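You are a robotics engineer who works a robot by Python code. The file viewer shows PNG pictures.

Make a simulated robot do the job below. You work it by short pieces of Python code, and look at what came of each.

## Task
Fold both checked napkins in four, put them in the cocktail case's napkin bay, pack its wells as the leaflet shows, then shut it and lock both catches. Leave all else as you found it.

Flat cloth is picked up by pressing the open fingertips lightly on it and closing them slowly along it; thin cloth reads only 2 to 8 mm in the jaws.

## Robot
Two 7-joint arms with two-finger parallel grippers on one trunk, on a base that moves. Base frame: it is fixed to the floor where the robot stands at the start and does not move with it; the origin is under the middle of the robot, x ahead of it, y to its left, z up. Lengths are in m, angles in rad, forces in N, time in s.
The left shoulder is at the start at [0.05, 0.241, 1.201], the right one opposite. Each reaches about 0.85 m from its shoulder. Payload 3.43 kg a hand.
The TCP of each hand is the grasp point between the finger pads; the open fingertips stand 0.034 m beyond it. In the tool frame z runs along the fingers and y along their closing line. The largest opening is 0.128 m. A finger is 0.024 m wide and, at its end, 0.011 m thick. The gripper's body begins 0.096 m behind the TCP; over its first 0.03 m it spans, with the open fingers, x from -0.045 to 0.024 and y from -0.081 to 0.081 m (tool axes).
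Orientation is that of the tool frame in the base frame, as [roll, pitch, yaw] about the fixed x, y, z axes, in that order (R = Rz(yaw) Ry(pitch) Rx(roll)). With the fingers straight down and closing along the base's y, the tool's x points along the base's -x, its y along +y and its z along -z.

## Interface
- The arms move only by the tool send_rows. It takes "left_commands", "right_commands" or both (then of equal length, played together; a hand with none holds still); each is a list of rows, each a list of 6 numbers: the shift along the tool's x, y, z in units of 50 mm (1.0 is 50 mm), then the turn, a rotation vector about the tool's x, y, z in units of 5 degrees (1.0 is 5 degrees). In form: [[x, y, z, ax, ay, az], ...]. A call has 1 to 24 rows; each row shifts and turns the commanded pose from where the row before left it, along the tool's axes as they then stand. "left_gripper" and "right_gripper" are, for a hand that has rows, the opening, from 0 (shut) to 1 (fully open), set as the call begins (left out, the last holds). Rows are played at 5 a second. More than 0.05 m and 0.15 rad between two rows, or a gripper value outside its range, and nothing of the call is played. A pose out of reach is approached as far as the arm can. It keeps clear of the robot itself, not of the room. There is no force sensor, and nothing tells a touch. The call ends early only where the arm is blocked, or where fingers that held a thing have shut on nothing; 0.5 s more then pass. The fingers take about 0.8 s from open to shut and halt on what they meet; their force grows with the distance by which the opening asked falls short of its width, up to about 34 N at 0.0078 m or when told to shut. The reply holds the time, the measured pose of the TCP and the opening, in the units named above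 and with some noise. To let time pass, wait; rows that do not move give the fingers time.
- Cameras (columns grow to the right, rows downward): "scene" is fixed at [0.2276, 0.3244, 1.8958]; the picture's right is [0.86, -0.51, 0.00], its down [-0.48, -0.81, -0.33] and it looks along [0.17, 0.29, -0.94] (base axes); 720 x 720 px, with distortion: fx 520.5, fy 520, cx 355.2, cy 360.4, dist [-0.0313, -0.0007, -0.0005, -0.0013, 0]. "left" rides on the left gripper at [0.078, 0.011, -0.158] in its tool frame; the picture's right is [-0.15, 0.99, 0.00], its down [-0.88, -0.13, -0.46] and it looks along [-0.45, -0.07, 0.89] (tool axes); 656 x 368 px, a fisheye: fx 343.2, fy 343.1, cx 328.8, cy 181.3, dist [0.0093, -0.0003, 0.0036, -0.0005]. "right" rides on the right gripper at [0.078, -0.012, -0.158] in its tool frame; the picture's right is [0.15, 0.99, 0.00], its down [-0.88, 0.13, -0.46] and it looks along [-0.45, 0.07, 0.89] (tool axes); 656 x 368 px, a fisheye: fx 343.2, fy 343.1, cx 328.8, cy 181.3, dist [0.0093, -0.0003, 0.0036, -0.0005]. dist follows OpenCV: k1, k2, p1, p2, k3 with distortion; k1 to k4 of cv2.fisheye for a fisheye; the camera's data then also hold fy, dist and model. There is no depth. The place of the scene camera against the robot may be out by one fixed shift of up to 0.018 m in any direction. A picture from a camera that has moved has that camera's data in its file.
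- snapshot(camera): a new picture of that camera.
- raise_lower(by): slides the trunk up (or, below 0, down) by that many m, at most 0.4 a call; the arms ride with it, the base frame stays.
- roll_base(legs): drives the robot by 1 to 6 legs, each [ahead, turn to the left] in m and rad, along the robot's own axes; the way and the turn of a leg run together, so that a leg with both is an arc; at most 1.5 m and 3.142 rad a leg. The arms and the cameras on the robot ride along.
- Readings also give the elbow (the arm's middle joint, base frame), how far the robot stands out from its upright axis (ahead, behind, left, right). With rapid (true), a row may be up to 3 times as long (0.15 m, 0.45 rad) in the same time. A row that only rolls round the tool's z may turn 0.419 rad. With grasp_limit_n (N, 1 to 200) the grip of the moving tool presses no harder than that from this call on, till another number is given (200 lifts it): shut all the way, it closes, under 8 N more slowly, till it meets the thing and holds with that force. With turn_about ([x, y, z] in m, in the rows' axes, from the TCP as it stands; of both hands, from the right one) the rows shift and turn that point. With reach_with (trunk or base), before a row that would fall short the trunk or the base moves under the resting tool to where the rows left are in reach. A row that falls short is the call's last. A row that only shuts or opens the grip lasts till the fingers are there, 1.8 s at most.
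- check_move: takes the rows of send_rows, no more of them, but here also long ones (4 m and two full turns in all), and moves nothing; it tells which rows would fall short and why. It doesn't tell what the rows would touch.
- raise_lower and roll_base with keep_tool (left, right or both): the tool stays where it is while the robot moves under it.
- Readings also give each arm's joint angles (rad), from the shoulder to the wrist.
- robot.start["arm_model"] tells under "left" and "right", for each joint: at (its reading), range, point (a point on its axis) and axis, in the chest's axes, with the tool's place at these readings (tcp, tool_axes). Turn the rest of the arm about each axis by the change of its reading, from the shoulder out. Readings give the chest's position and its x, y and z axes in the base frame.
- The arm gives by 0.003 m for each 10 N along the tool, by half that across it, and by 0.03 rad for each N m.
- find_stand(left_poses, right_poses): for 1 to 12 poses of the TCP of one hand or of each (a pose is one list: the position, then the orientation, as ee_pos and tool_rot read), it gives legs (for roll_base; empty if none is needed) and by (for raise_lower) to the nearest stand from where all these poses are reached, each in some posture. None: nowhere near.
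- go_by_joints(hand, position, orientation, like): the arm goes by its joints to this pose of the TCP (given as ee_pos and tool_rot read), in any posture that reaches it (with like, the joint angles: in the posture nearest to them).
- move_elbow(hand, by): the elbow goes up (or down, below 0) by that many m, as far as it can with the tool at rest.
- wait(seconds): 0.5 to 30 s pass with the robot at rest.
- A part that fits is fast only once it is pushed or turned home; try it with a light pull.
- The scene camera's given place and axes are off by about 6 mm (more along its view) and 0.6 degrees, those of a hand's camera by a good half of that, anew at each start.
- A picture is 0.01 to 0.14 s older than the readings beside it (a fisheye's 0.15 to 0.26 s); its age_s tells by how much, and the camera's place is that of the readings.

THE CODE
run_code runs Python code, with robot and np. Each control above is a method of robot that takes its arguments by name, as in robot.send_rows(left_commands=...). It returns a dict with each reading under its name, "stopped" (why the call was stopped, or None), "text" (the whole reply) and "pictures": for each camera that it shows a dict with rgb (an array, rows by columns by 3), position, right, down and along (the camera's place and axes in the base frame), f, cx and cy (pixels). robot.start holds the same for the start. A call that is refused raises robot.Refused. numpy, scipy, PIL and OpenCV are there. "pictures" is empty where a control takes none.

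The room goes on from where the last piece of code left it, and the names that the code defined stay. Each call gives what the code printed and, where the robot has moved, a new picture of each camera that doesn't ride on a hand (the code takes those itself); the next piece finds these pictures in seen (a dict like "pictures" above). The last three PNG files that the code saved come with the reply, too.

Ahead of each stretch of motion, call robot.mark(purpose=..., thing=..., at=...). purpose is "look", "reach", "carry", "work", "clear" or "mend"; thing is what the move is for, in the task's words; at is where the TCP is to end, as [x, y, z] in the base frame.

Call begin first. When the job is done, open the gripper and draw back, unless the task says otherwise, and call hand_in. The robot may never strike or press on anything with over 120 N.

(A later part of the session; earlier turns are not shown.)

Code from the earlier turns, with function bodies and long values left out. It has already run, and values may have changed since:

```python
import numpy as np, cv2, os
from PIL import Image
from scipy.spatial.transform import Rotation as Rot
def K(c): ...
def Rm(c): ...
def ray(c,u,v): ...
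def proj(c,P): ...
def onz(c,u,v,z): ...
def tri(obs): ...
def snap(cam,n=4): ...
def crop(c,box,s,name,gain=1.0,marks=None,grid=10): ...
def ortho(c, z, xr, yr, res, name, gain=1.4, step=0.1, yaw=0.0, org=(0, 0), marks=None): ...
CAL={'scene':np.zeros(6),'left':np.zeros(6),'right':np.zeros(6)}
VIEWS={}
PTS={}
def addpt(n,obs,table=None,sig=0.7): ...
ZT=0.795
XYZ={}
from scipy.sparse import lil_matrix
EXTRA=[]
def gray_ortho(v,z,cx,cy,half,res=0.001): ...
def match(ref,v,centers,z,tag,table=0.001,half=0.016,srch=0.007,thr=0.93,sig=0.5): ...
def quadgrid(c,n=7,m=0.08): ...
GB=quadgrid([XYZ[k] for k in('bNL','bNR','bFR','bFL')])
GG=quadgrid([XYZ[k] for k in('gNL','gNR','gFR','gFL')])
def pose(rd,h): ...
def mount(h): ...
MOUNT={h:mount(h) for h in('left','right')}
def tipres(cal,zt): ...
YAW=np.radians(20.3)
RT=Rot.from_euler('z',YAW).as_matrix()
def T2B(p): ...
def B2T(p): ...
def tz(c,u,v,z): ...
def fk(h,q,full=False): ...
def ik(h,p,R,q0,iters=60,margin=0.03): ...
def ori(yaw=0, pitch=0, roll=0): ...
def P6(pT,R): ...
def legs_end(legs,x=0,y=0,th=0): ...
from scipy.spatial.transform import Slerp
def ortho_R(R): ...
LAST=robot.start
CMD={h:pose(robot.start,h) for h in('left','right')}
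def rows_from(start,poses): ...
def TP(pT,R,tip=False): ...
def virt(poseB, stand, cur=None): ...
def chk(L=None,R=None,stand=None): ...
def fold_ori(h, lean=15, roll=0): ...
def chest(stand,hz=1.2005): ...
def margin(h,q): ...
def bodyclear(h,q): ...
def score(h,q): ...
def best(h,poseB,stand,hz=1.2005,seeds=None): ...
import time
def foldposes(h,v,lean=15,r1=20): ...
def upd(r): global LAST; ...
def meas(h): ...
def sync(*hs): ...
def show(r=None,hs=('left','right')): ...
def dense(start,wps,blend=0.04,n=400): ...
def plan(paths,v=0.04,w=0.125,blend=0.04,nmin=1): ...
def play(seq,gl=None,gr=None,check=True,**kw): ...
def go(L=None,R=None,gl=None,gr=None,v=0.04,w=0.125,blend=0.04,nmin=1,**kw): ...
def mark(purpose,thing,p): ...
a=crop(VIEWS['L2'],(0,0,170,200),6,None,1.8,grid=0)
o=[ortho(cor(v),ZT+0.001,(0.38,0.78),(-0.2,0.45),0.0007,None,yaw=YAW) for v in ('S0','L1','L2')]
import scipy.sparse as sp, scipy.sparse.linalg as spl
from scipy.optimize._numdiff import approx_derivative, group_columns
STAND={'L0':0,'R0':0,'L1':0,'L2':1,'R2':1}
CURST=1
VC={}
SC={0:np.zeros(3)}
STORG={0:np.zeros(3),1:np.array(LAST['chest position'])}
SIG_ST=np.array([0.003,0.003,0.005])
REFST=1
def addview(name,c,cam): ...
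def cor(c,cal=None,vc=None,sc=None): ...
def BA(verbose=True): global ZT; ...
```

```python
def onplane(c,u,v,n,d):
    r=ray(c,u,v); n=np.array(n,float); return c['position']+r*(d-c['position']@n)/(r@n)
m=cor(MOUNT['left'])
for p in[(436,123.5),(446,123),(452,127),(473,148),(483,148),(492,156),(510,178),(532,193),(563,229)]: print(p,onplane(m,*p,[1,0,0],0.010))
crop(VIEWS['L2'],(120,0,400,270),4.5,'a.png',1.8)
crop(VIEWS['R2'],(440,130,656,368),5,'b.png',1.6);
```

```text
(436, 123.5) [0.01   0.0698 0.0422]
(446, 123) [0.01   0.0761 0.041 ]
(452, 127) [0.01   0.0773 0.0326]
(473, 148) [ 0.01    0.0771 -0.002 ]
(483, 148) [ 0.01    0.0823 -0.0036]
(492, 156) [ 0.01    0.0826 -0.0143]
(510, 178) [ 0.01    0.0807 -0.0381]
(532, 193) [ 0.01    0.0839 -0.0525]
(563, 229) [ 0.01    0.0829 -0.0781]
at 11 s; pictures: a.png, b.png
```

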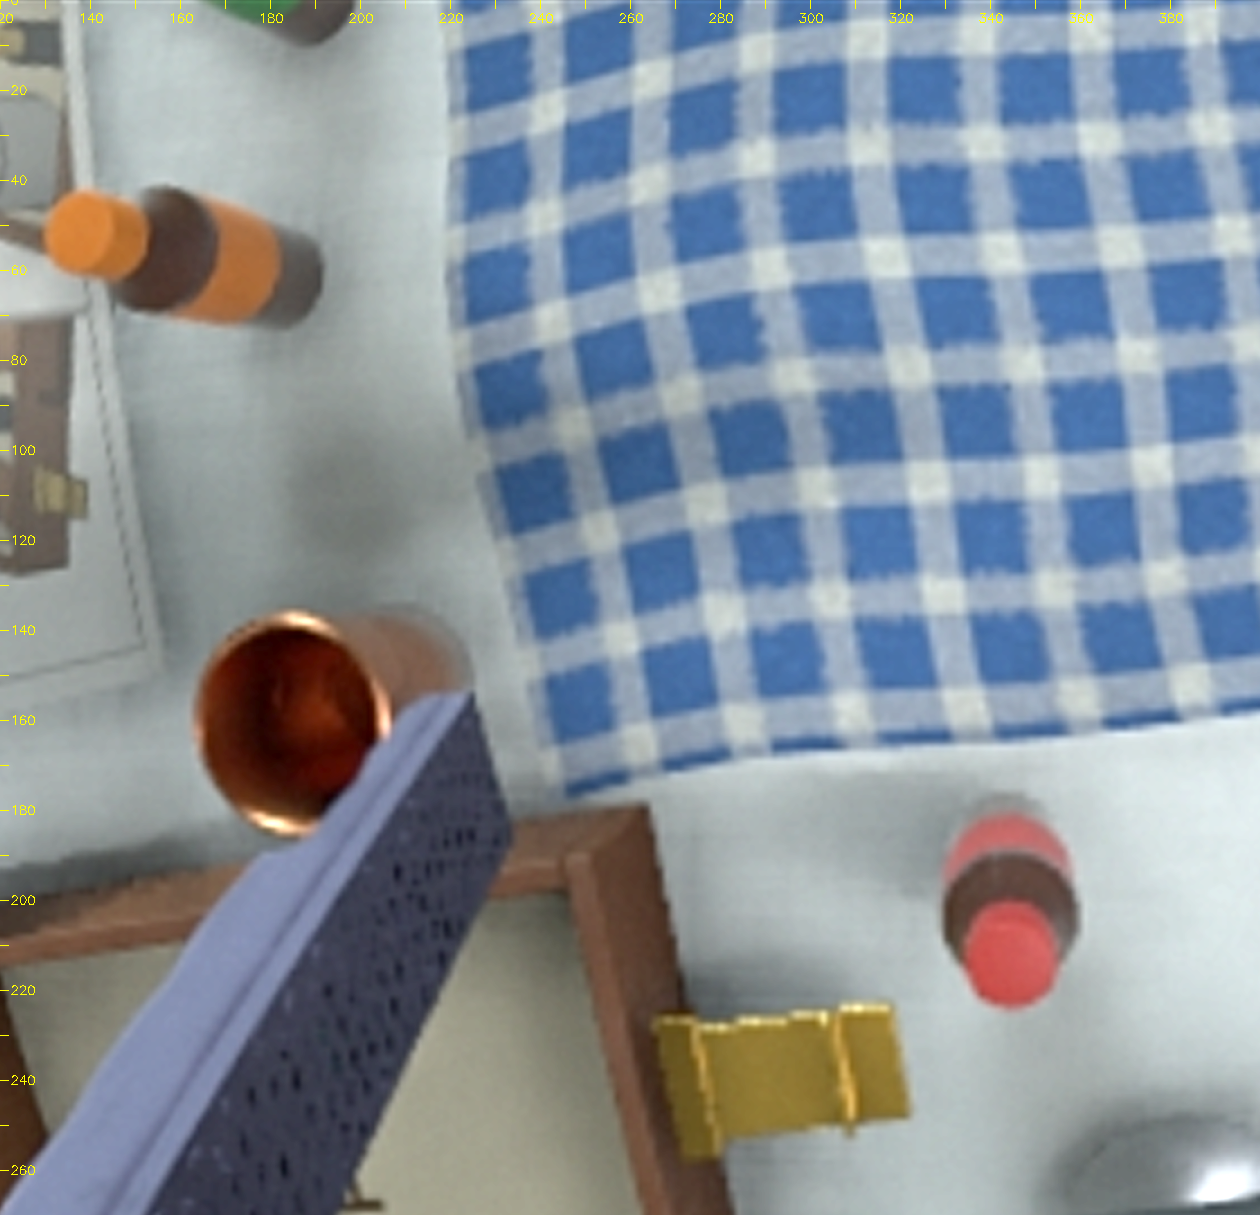

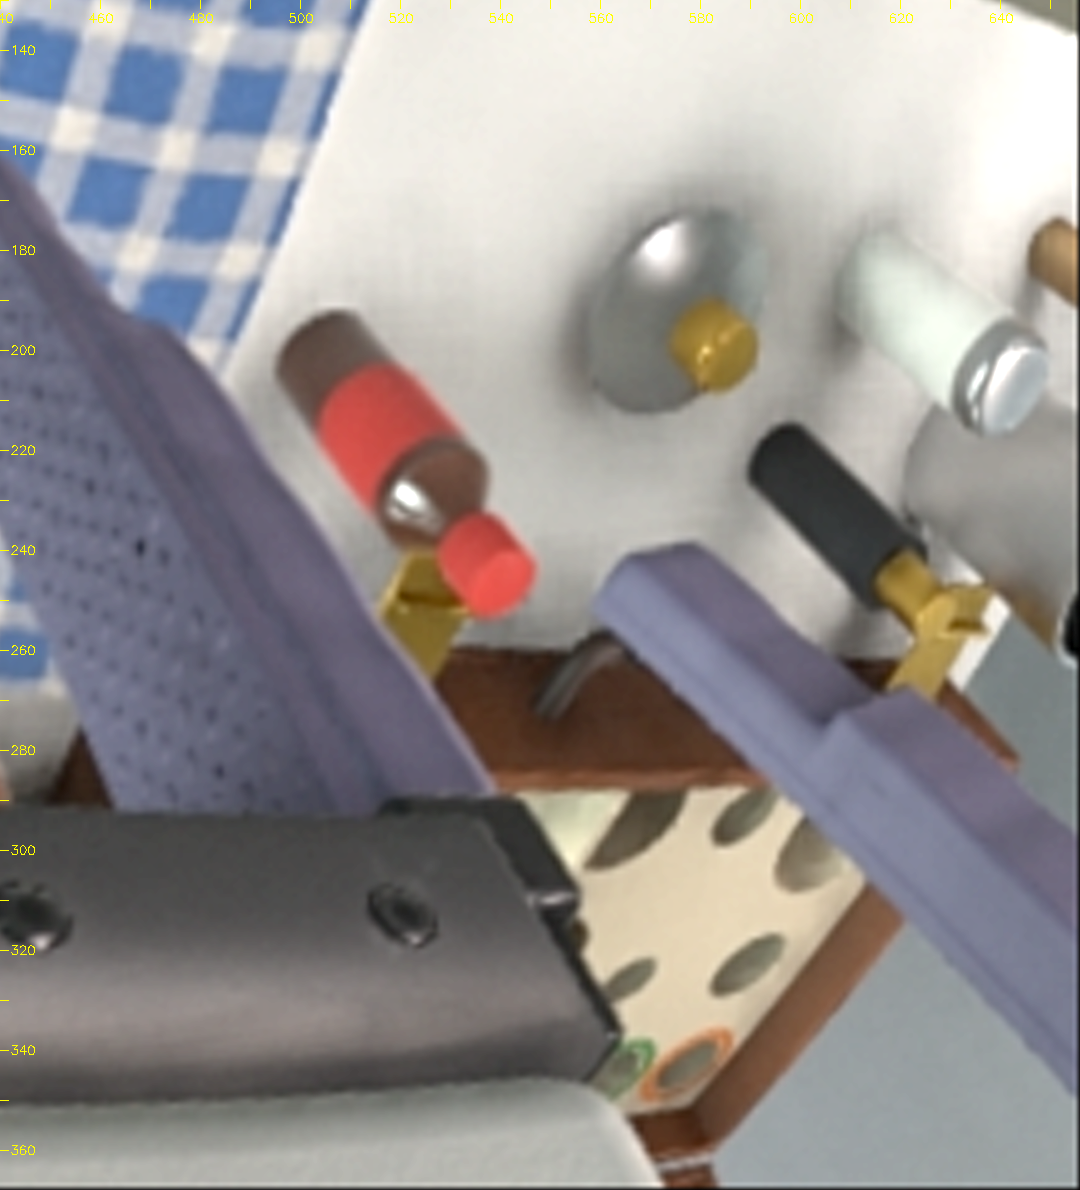

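```python
addpt('cup',[('L2',185,160.5)],sig=1); addpt('orange',[('L2',140,51.5)],sig=1); addpt('red',[('L2',344.5,214),('R2',540,244.3)],sig=1)
addpt('knob',[('R2',585,201)],sig=1); addpt('salt',[('S0',248,352.3),('R2',642.3,206)],sig=1)
addpt('w_orange',[('S0',309,218),('R2',577.5,343)],sig=1); addpt('w_salt',[('S0',295.7,239.5),('R2',589.3,323)],sig=1)
addpt('bFL',[('L2',245.3,177.5)],sig=1)
BA(False)
for k in('cup','orange','red','knob','salt','w_orange','w_salt','bFL','bNL'): print(k,B2T(XYZ[k]))
c=cor('L2'); print('cup rim',tz(c,206.5,160,XYZ['cup'][2]),'edge',tz(c,238.5,152,ZT+.001), 'case',tz(c,264,179,ZT), 'bFR',tz(cor('S0'),478.3,437,ZT),ZT)
VL,VR=0.347,0.163
hl=TP([0.645,VL,0.90],fold_ori('left',10),True); hr=TP([0.645,VR,0.90],fold_ori('right',10),True)
seq=plan({'left':[hl],'right':[TP([0.58,0.12,0.96],Slerp([0,1],Rot.from_matrix([CMD['right'][1],hr[1]]))(0.6).as_matrix(),True),hr]})
print(len(seq['left']),robot.check_move(**{h+'_commands':rows_from(CMD[h],s) for h,s in seq.items()})['text'])
```

```text
cup [0.7219 0.343  0.8692]
orange [0.7413 0.2212 0.8959]
red [0.5596 0.4135 0.8985]
knob [0.5233 0.5274 0.8308]
salt [0.5002 0.62   0.8667]
w_orange [0.8493 0.7541 0.8348]
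w_salt [0.7848 0.7397 0.8339]
bFL [0.6811 0.3825 0.7962]
bNL [0.4324 0.3884 0.796 ]
cup rim [0.6964 0.3461 0.8692] edge [0.6833 0.3494 0.796 ] case [0.6571 0.388  0.795 ] bFR [0.6807 0.1359 0.795 ] 0.7949842969721704
15 every row is in reach
at 11 s; pictures: scene
```

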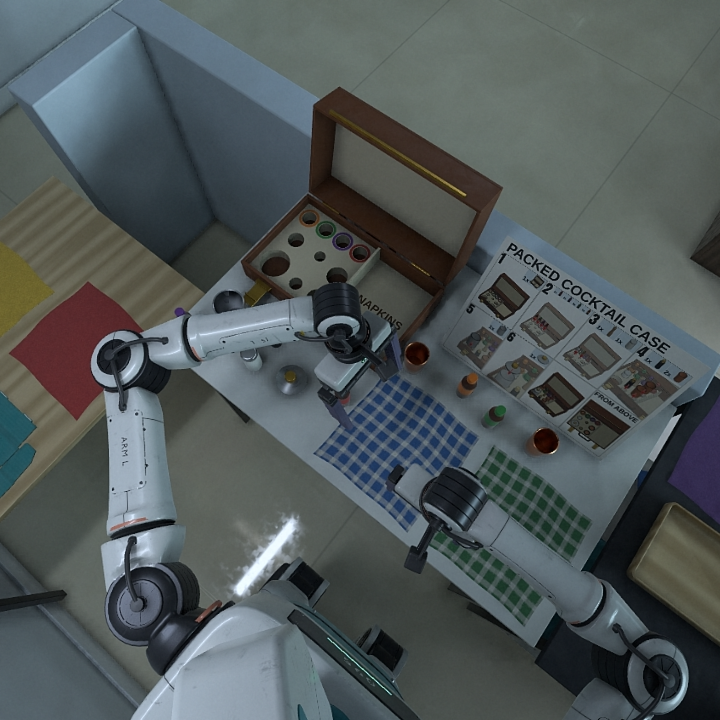

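```python
mark('reach','blue checked napkin',TP([0.65,VL,0.797],fold_ori('left',10),True))
hl=TP([0.646,VL,0.85],fold_ori('left',10),True); hr=TP([0.646,VR,0.85],fold_ori('right',10),True)
go([TP([0.60,VL,0.97],fold_ori('left',13),True),TP([0.635,VL,0.91],fold_ori('left',10),True),hl],
   [TP([0.58,0.135,0.95],Slerp([0,1],Rot.from_matrix([CMD['right'][1],hr[1]]))(0.7).as_matrix(),True),TP([0.63,VR,0.90],hr[1],True),hr],gl=0.04,gr=0.04)
show()
addview('L3',snap('left',4),'left'); addview('R3',snap('right',4),'right')
def hands(a,b,name='a.png',s=2,gain=1.6):
    Image.fromarray(np.vstack([crop(VIEWS[k] if isinstance(k,str) else k,(0,0,656,368),s,None,gain,grid=20) for k in(a,b)])).save(name)
hands('L3','R3')
for v in('L3','R3'): print(v,match('S0',v,GB,ZT+.001,'mb',half=0.014),match('S0',v,GG,ZT+.001,'mg',half=0.014))
BA(); print(tipres(CAL,ZT))
```

```text
left tcp [0.6456 0.3531 0.8831] tip [0.6456 0.347  0.8497] err mm [-0.4  0.2 -0.4] deg [-0.4  0.   0.2] grip 0.0396 q [ 1.35  0.7  -1.48  1.28 -1.57  1.38 -1.01]
right tcp [0.6459 0.1568 0.8828] tip [0.6459 0.1628 0.8493] err mm [-0.1 -0.3 -0.7] deg [0.  0.1 0. ] grip 0.0403 q [ 1.34  0.   -1.43  0.9  -1.73  1.4  -0.7 ]
t 14.4 chest [0.0901 0.1188 1.2   ]
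L3 22 0
R3 15 7
scene [18.3 -5.1  2.4 -2.8  9.4 -2.5] +- [4.4 4.6 2.5 4.1 3.9 2. ]
left [-1.1 -1.7 -2.2  2.7  4.1 -0.4] +- [0.6 0.7 1.2 1.7 1.7 1.8]
right [  3.   -3.3  -3.5   5.4   1.2 -16. ] +- [0.4 0.7 1.1 1.7 1.2 1.6]
ZT 0.7936 +- 0.0012 stands {0: array([-0.4, -2.3, -1.1])} [0.7 0.8 1.1]
S0 101 rms 0.16 worst gNR 0.9 [0.]
L0 54 rms 0.19 worst red 0.7 [ 0.4 -0.  -0.3 -1.   1.1 -1.7]
R0 73 rms 0.18 worst bFL 0.9 [ 0.   0.1  0.2 -0.4  0.1 -0.5]
L2 36 rms 0.13 worst mb43 0.5 [ 0.2  0.4  0.1 -0.9  0.6 -0.3]
R2 69 rms 0.18 worst red 1.4 [ 0.  -0.8  0.8  1.8  0.8  0.5]
L3 22 rms 0.14 worst mb43 0.5 [-0.5  0.1 -0.1 -0.1 -0.8  0.1]
L1 52 rms 0.19 worst mg1 0.6 [ 0.1 -0.7  0.3  2.3 -0.3  1.9]
R3 22 rms 0.27 worst mg8 0.9 [-0.   0.7 -1.1 -1.2 -1.  -0.8]
[ 1.0667 -0.2916 -0.0729 -0.4167  0.3396  0.4923]
at 14 s; pictures: scene, a.png
```

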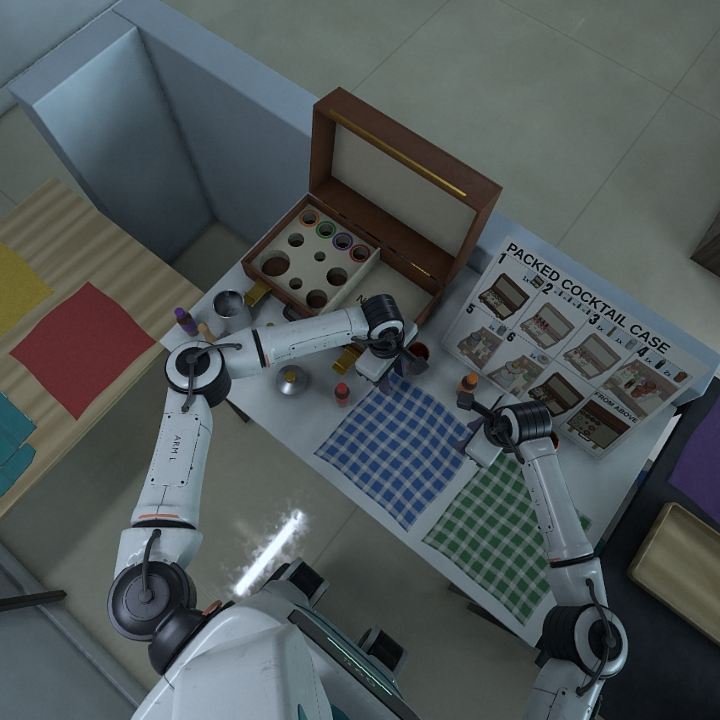

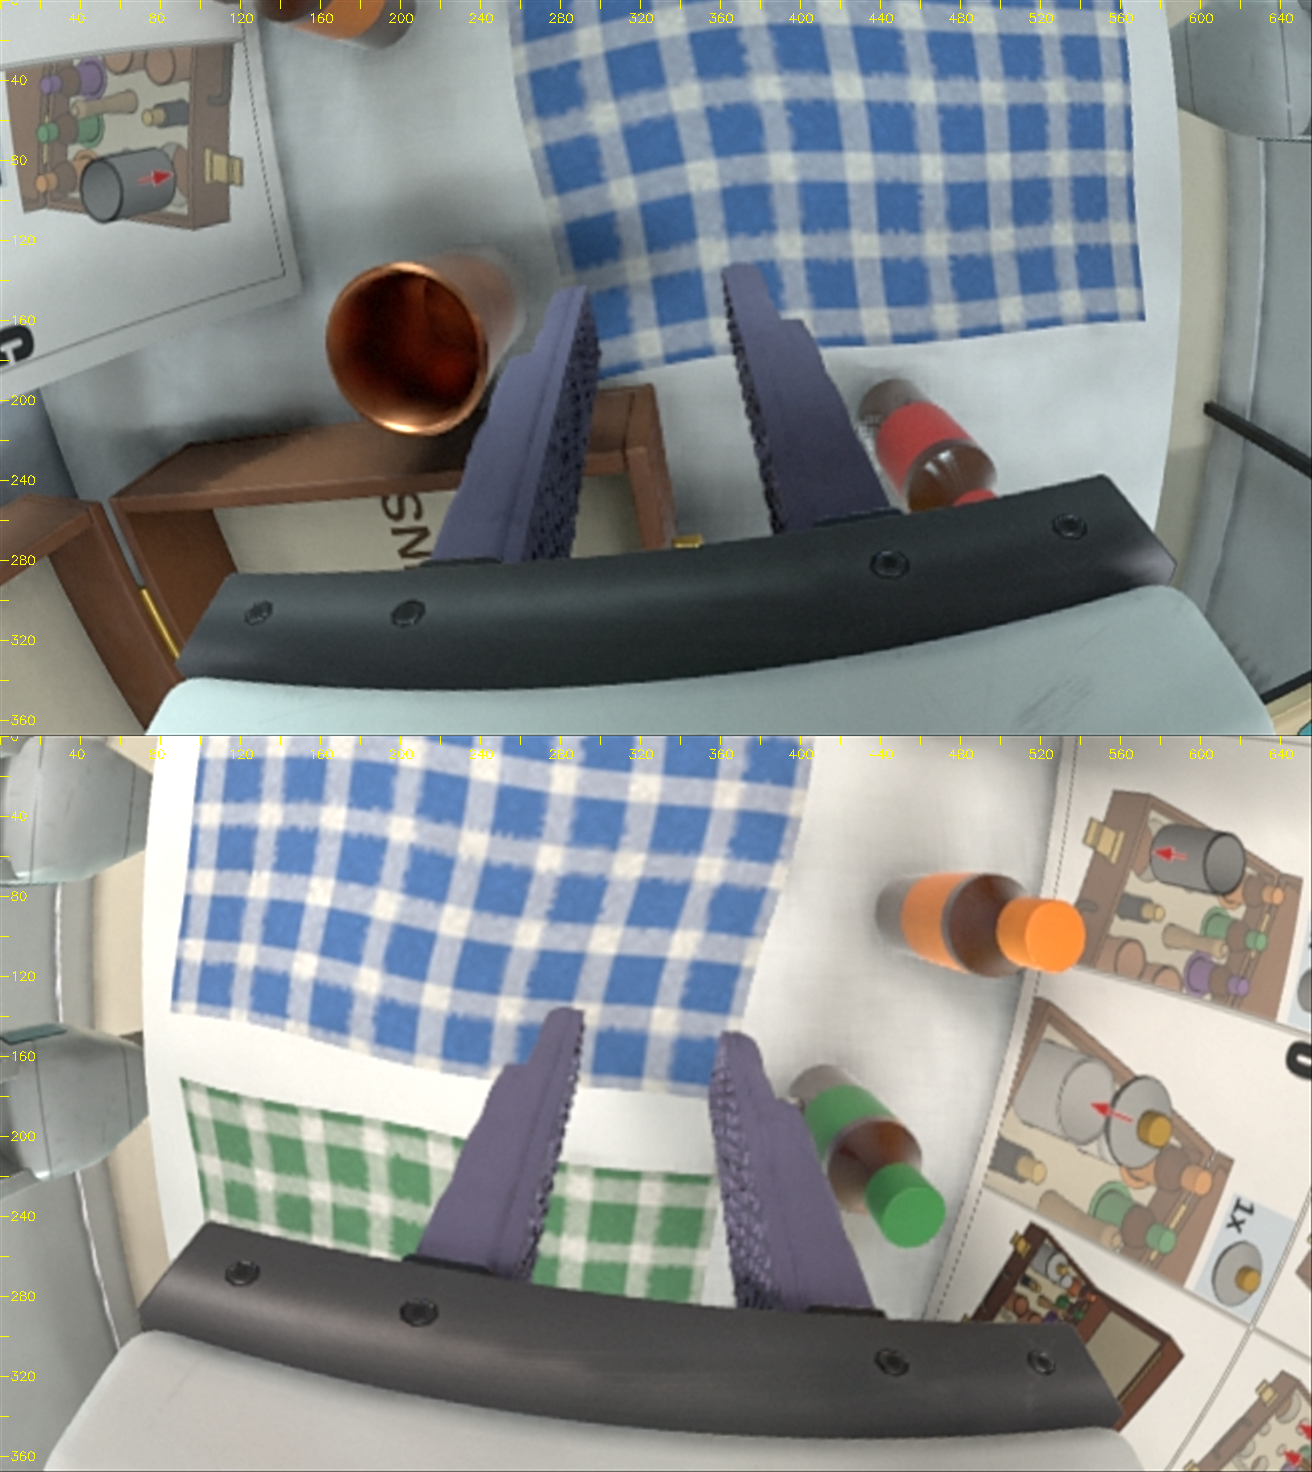

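```python
addpt('cup',[('L3',203.5,174)],sig=1); addpt('orange',[('R3',527,100.5)],sig=1); addpt('green',[('S0',500.3,409.7),('R3',456,240.5)],sig=1)
addpt('bNL',[('L3',572.5,160)],sig=1); addpt('bNR',[('R3',85.5,137.5)],sig=1); addpt('gNL',[('R3',89.5,170.5)],sig=1)
BA(False); print(ZT,B2T(XYZ['cup']),B2T(XYZ['green']),tz(cor('L3'),244,176,XYZ['cup'][2]),tz(cor('L3'),280,135,ZT+.001),tz(cor('R3'),372,140,ZT+.001))
def errz(h): return (meas(h)[0]-CMD[h][0])[2]*1000
def shift(h,d): return (CMD[h][0]+T2B(d),CMD[h][1])
UL,UR=0.650,0.651
go(TP([UL,VL,0.801],fold_ori('left',10),True),TP([UR,VR,0.801],fold_ori('right',10),True),v=0.015); show()
def touch(hs,step=0.0015,thr=0.7,nmax=8,base=None):
    base=base or {h:min(errz(h),0) for h in hs}
    for i in range(nmax):
        todo=[h for h in hs if errz(h)-base[h]<thr]
        if not todo: break
        go(**{h[0].upper():shift(h,[0,0,-step]) for h in todo},check=False)
        print(i,{h:(round(errz(h),2),round(float((meas(h)[0]+meas(h)[1][:,2]*0.034)[2]),4)) for h in hs},LAST['time_s'])
touch(['left','right'],nmax=6); show()
hands(snap('left',2),snap('right',2))
```

```text
0.793587135853764 [0.7215 0.3432 0.8677] [0.7196 0.1405 0.9011] [0.6964 0.3477 0.8677] [0.6851 0.3371 0.7946] [0.6823 0.1692 0.7946]
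left tcp [0.6496 0.3533 0.8363] tip [0.6496 0.3474 0.8028] err mm [-0.4  0.4  1.8] deg [0.1 0.1 0.2] grip 0.0396 q [ 1.28  0.65 -1.49  1.19 -1.6   1.3  -1.05]
right tcp [0.6511 0.1573 0.8371] tip [0.6511 0.1632 0.8036] err mm [0.1 0.2 2.6] deg [ 0.  -0.1  0.1] grip 0.0403 q [ 1.27 -0.05 -1.46  0.78 -1.75  1.32 -0.77]
t 16.2 chest [0.0892 0.1185 1.2001]
left tcp [0.6496 0.3533 0.8363] tip [0.6496 0.3474 0.8028] err mm [-0.4  0.4  1.8] deg [0.1 0.1 0.2] grip 0.0396 q [ 1.28  0.65 -1.49  1.19 -1.6   1.3  -1.05]
right tcp [0.6511 0.1573 0.8371] tip [0.6511 0.1632 0.8036] err mm [0.1 0.2 2.6] deg [ 0.  -0.1  0.1] grip 0.0403 q [ 1.27 -0.05 -1.46  0.78 -1.75  1.32 -0.77]
t 16.2 chest [0.0892 0.1185 1.2001]
at 16 s; pictures: scene, a.png
```

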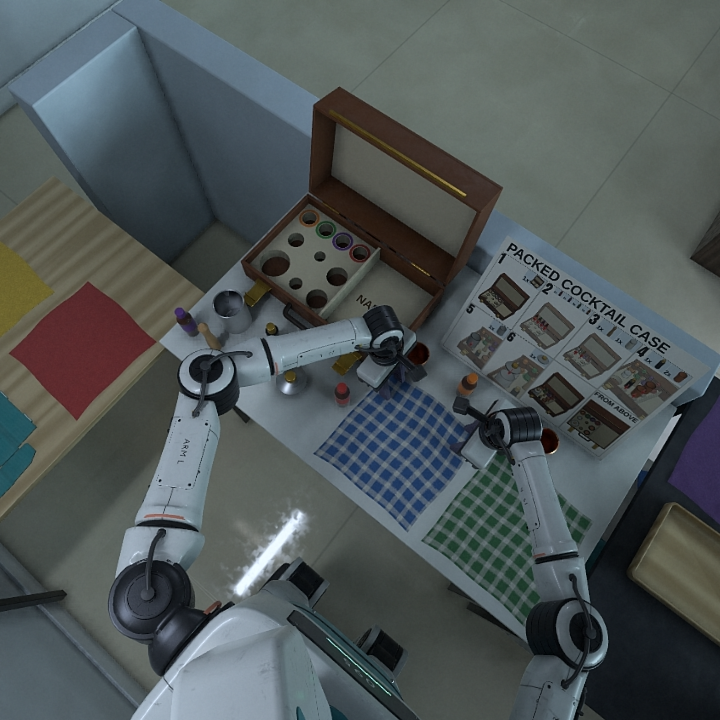

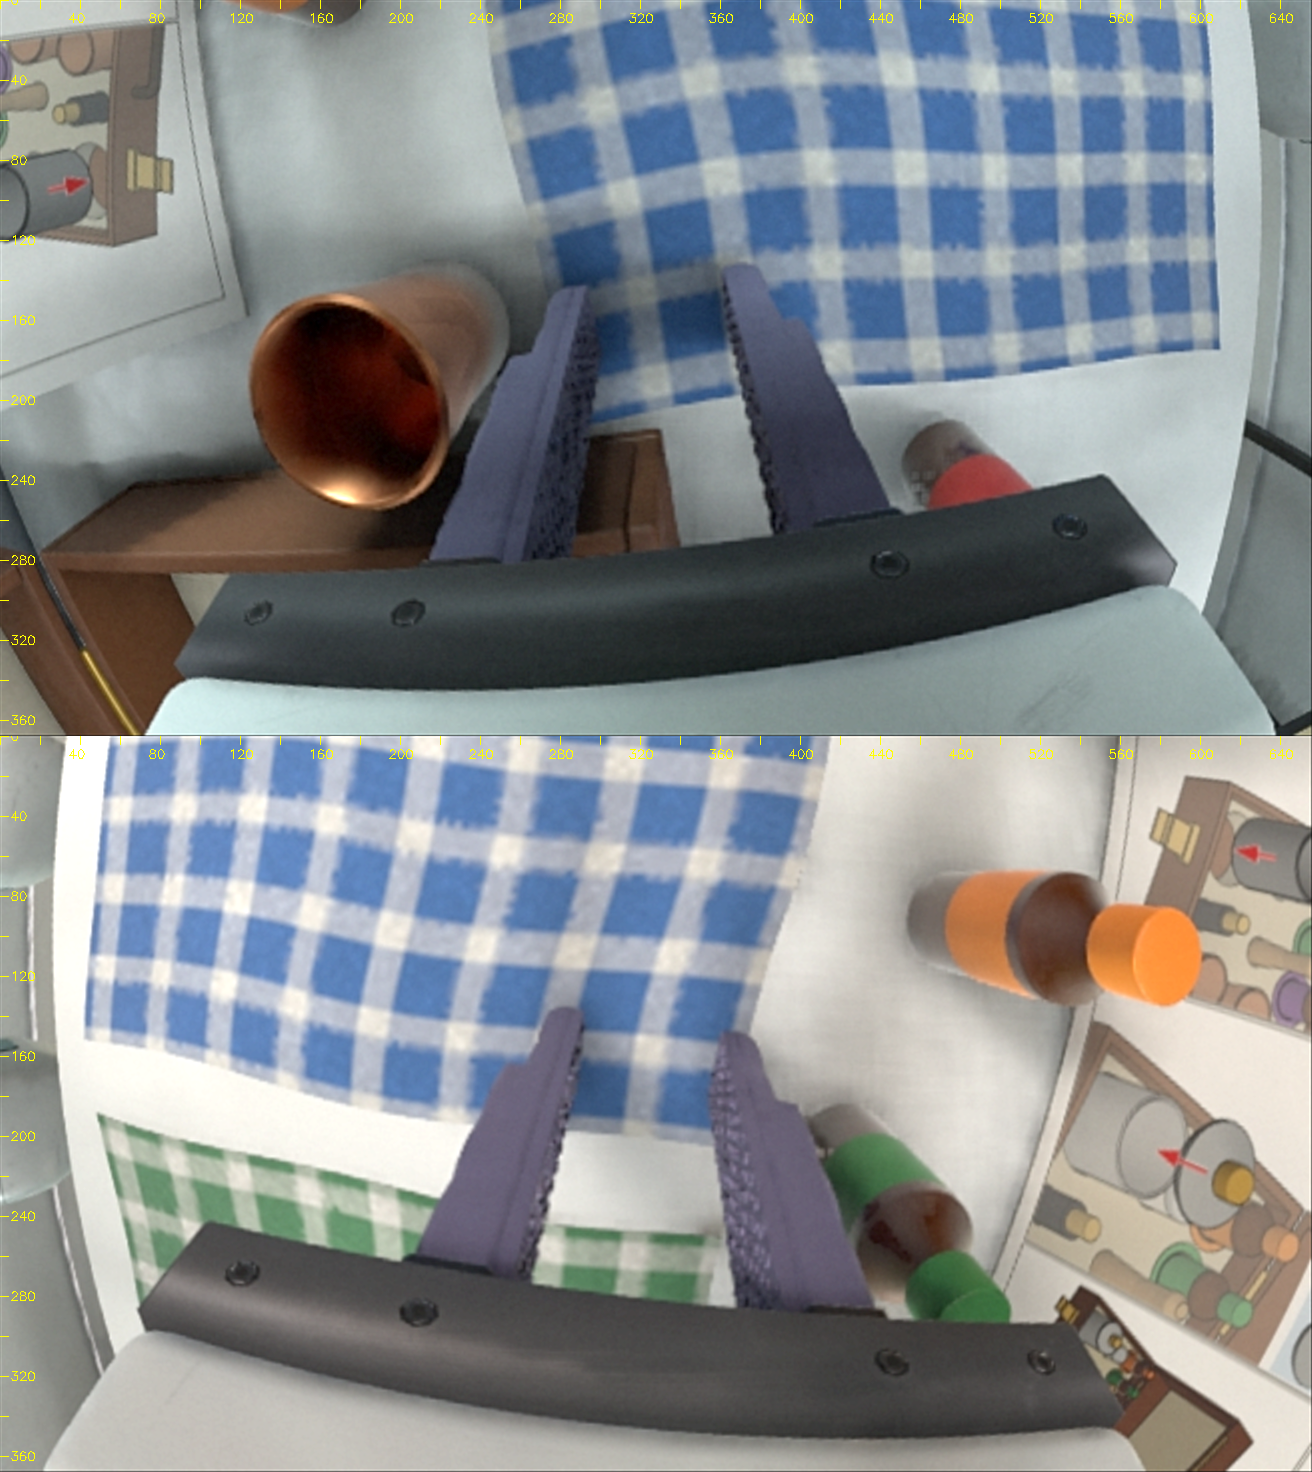

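```python
addview('L4',snap('left',4),'left'); addview('R4',snap('right',4),'right')
for h,v in(('left','L4'),('right','R4')):
    p,R=CMD[h]; print(RT.T@(VIEWS[v]['position']-(p+R@MOUNT[h]['position'])))
for v in('L4','R4'): print(v,match('S0',v,GB,ZT+.001,'mb',half=0.014),match('S0',v,GG,ZT+.001,'mg',half=0.014))
addpt('cup',[('L4',174,200.5)],sig=1); addpt('orange',[('R4',583.5,111)],sig=1)
addpt('bNL',[('L4',609.5,174.5)],sig=1); addpt('bNR',[('R4',42,151.5)],sig=1); addpt('gNL',[('R4',48.5,188.5)],sig=1)
BA(); print(tipres(CAL,ZT))
a=crop(VIEWS['L4'],(230,100,430,230),6,None,1.8); b=crop(VIEWS['R4'],(230,100,430,230),6,None,1.2)
Image.fromarray(np.vstack([a,b])).save('a.png')
```

```text
[0.0005 0.0003 0.001 ]
[-0.0005 -0.0017  0.003 ]
L4 15 0
R4 13 5
scene [19.8 -3.1  4.8 -1.3  8.5 -2. ] +- [4.4 4.5 2.4 4.1 3.8 1.9]
left [-1.1 -2.3 -1.9  1.8  3.7 -0.7] +- [0.6 0.6 1.2 1.6 1.5 1.7]
right [  2.8  -4.   -2.5   3.9   2.6 -15.8] +- [0.4 0.6 1.1 1.6 1.1 1.5]
ZT 0.7948 +- 0.0012 stands {0: array([-0.2, -1.2, -1.6])} [0.7 0.7 1.1]
S0 102 rms 0.17 worst cup 1.0 [0.]
L0 54 rms 0.18 worst red 0.7 [ 0.2  0.2 -0.2 -1.5  0.7 -1.6]
R0 73 rms 0.24 worst orange 1.9 [ 0.2  0.2  0.2 -0.6  0.3 -0.6]
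L3 24 rms 0.19 worst mb43 0.5 [-0.4  0.2 -0.6 -0.1 -0.1  0.4]
L4 17 rms 0.21 worst cup 0.8 [-0.2 -0.4  0.5  0.5 -1.  -0.7]
R3 26 rms 0.42 worst mg1 1.1 [-0.2  0.8 -2.1 -1.5 -2.1 -1. ]
R4 21 rms 0.43 worst orange 2.2 [ 0.1 -0.6  1.5  1.   1.5  0.2]
L2 36 rms 0.33 worst orange 2.4 [ 0.2  0.3 -0.  -0.8  0.5 -0.2]
R2 69 rms 0.17 worst red 1.4 [ 0.  -0.4  0.4  1.1  0.5  0.6]
L1 52 rms 0.19 worst mb48 0.5 [ 0.4 -0.7  0.3  2.3  0.4  2. ]
[ 1.1147 -0.494   0.0876 -0.8842  0.3822  0.6343]
at 16 s; pictures: a.png
```

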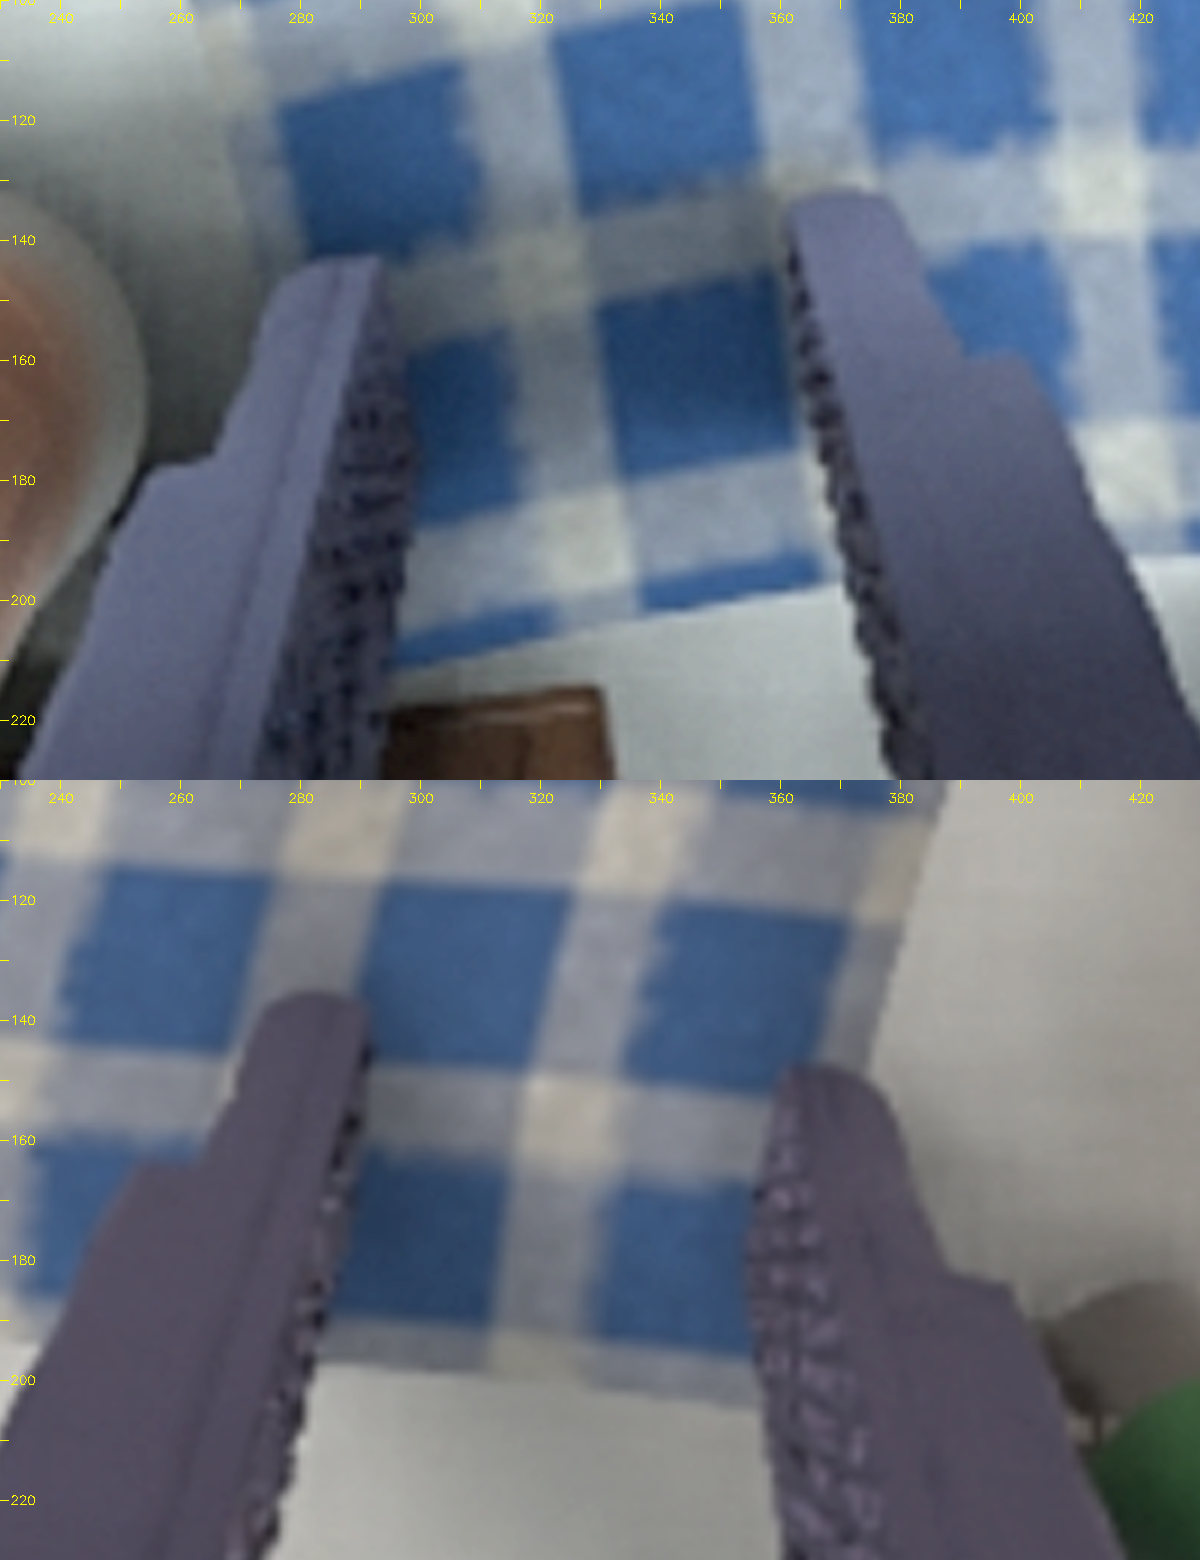

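```python
mark('work','blue checked napkin',CMD['left'])
seq={'left':[CMD['left']]*5,'right':[shift('right',[0,0,0.001])]*5}
play(seq,gl=0,gr=0,check=False,grasp_limit_n=7); show()
time.sleep(0.4)
a=snap('left',2); b=snap('right',2); hands(a,b)
```

```text
left tcp [0.6498 0.3524 0.8363] tip [0.6498 0.3465 0.8028] err mm [-0.2 -0.5  1.8] deg [-0.   0.1 -0.1] grip 0.0127 q [ 1.28  0.65 -1.49  1.18 -1.6   1.3  -1.06]
right tcp [0.6513 0.1574 0.8372] tip [0.6514 0.1634 0.8037] err mm [0.3 0.3 1.7] deg [ 0.1 -0.2  0.2] grip 0.0089 q [ 1.27 -0.04 -1.46  0.78 -1.75  1.32 -0.77]
t 18.8 chest [0.0894 0.1186 1.2   ]
at 19 s; pictures: scene, a.png
```

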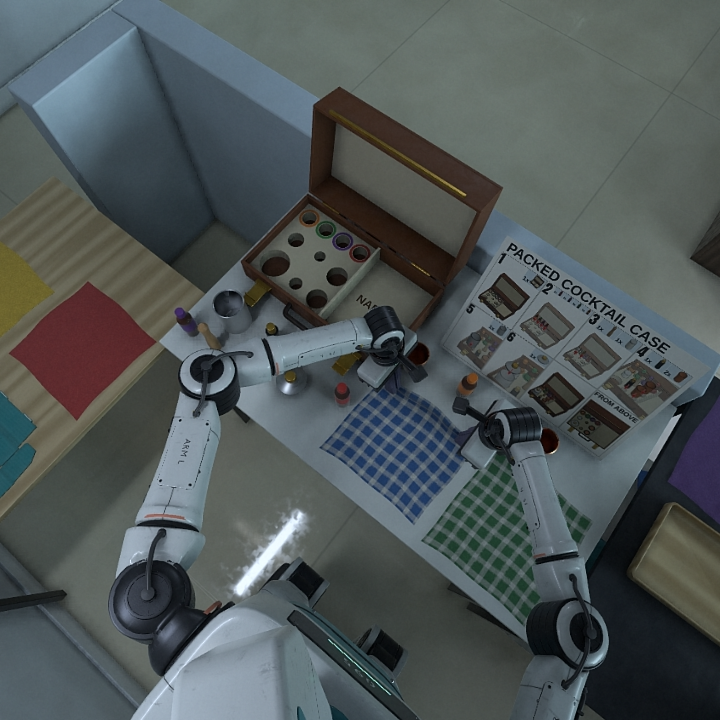

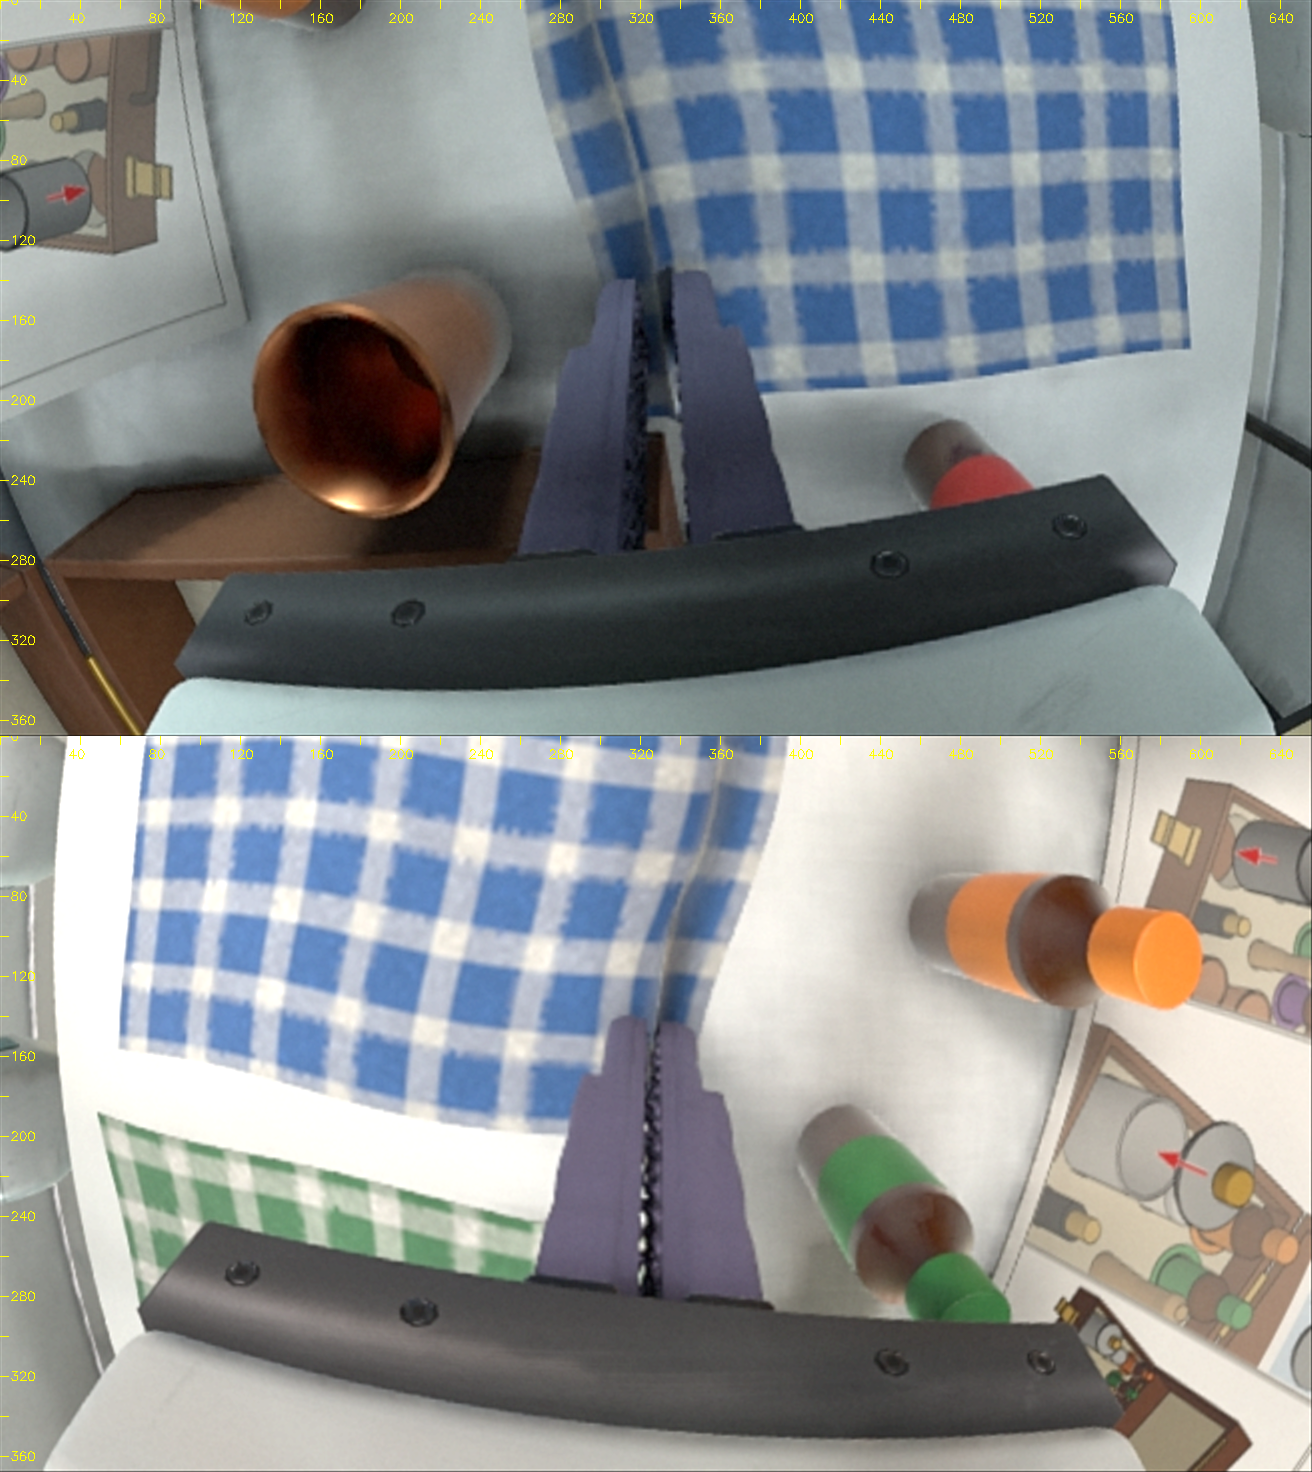

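```python
S=addview('S',snap('scene',3),'scene'); Sc=cor('S')
ortho(Sc,ZT+0.002,(0.38,0.75),(0.05,0.47),0.0005,'b.png',yaw=YAW,step=0.02);
def arc(h,v,pts): return [TP([u,v,z],fold_ori(h,10,r),True) for u,z,r in pts]
pts=[(0.645,0.830,3),(0.605,0.866,12),(0.56,0.866,22),(0.525,0.84,30),(0.512,0.822,33)]
mark('work','blue checked napkin',arc('left',VL,pts)[-1])
go(arc('left',VL,pts),arc('right',VR,pts),v=0.014,blend=0.02,grasp_limit_n=15,gl=0,gr=0); show()
time.sleep(0.4)
a=snap('left',2); b=snap('right',2); hands(a,b)
S=addview('S',snap('scene',3),'scene'); Sc=cor('S')
ortho(Sc,ZT+0.002,(0.38,0.75),(0.05,0.47),0.0005,'c.png',yaw=YAW,step=0.02);
```

```text
left tcp [0.4936 0.3529 0.8503] tip [0.512  0.347  0.8223] err mm [-0.2 -0.   0.2] deg [-0.1 -0.3  0.1] grip 0.0022 q [ 1.01  1.26 -1.61  2.34 -2.66  0.94 -0.21]
right tcp [0.4942 0.157  0.8499] tip [0.5123 0.1628 0.8217] err mm [ 0.4 -0.1 -0.2] deg [-0.1  0.3 -0.1] grip 0.0022 q [ 1.2   0.24 -1.77  2.   -2.62  1.45  0.26]
t 23.3 chest [0.0901 0.1187 1.1992]
at 23 s; pictures: scene, b.png, a.png, c.png
```

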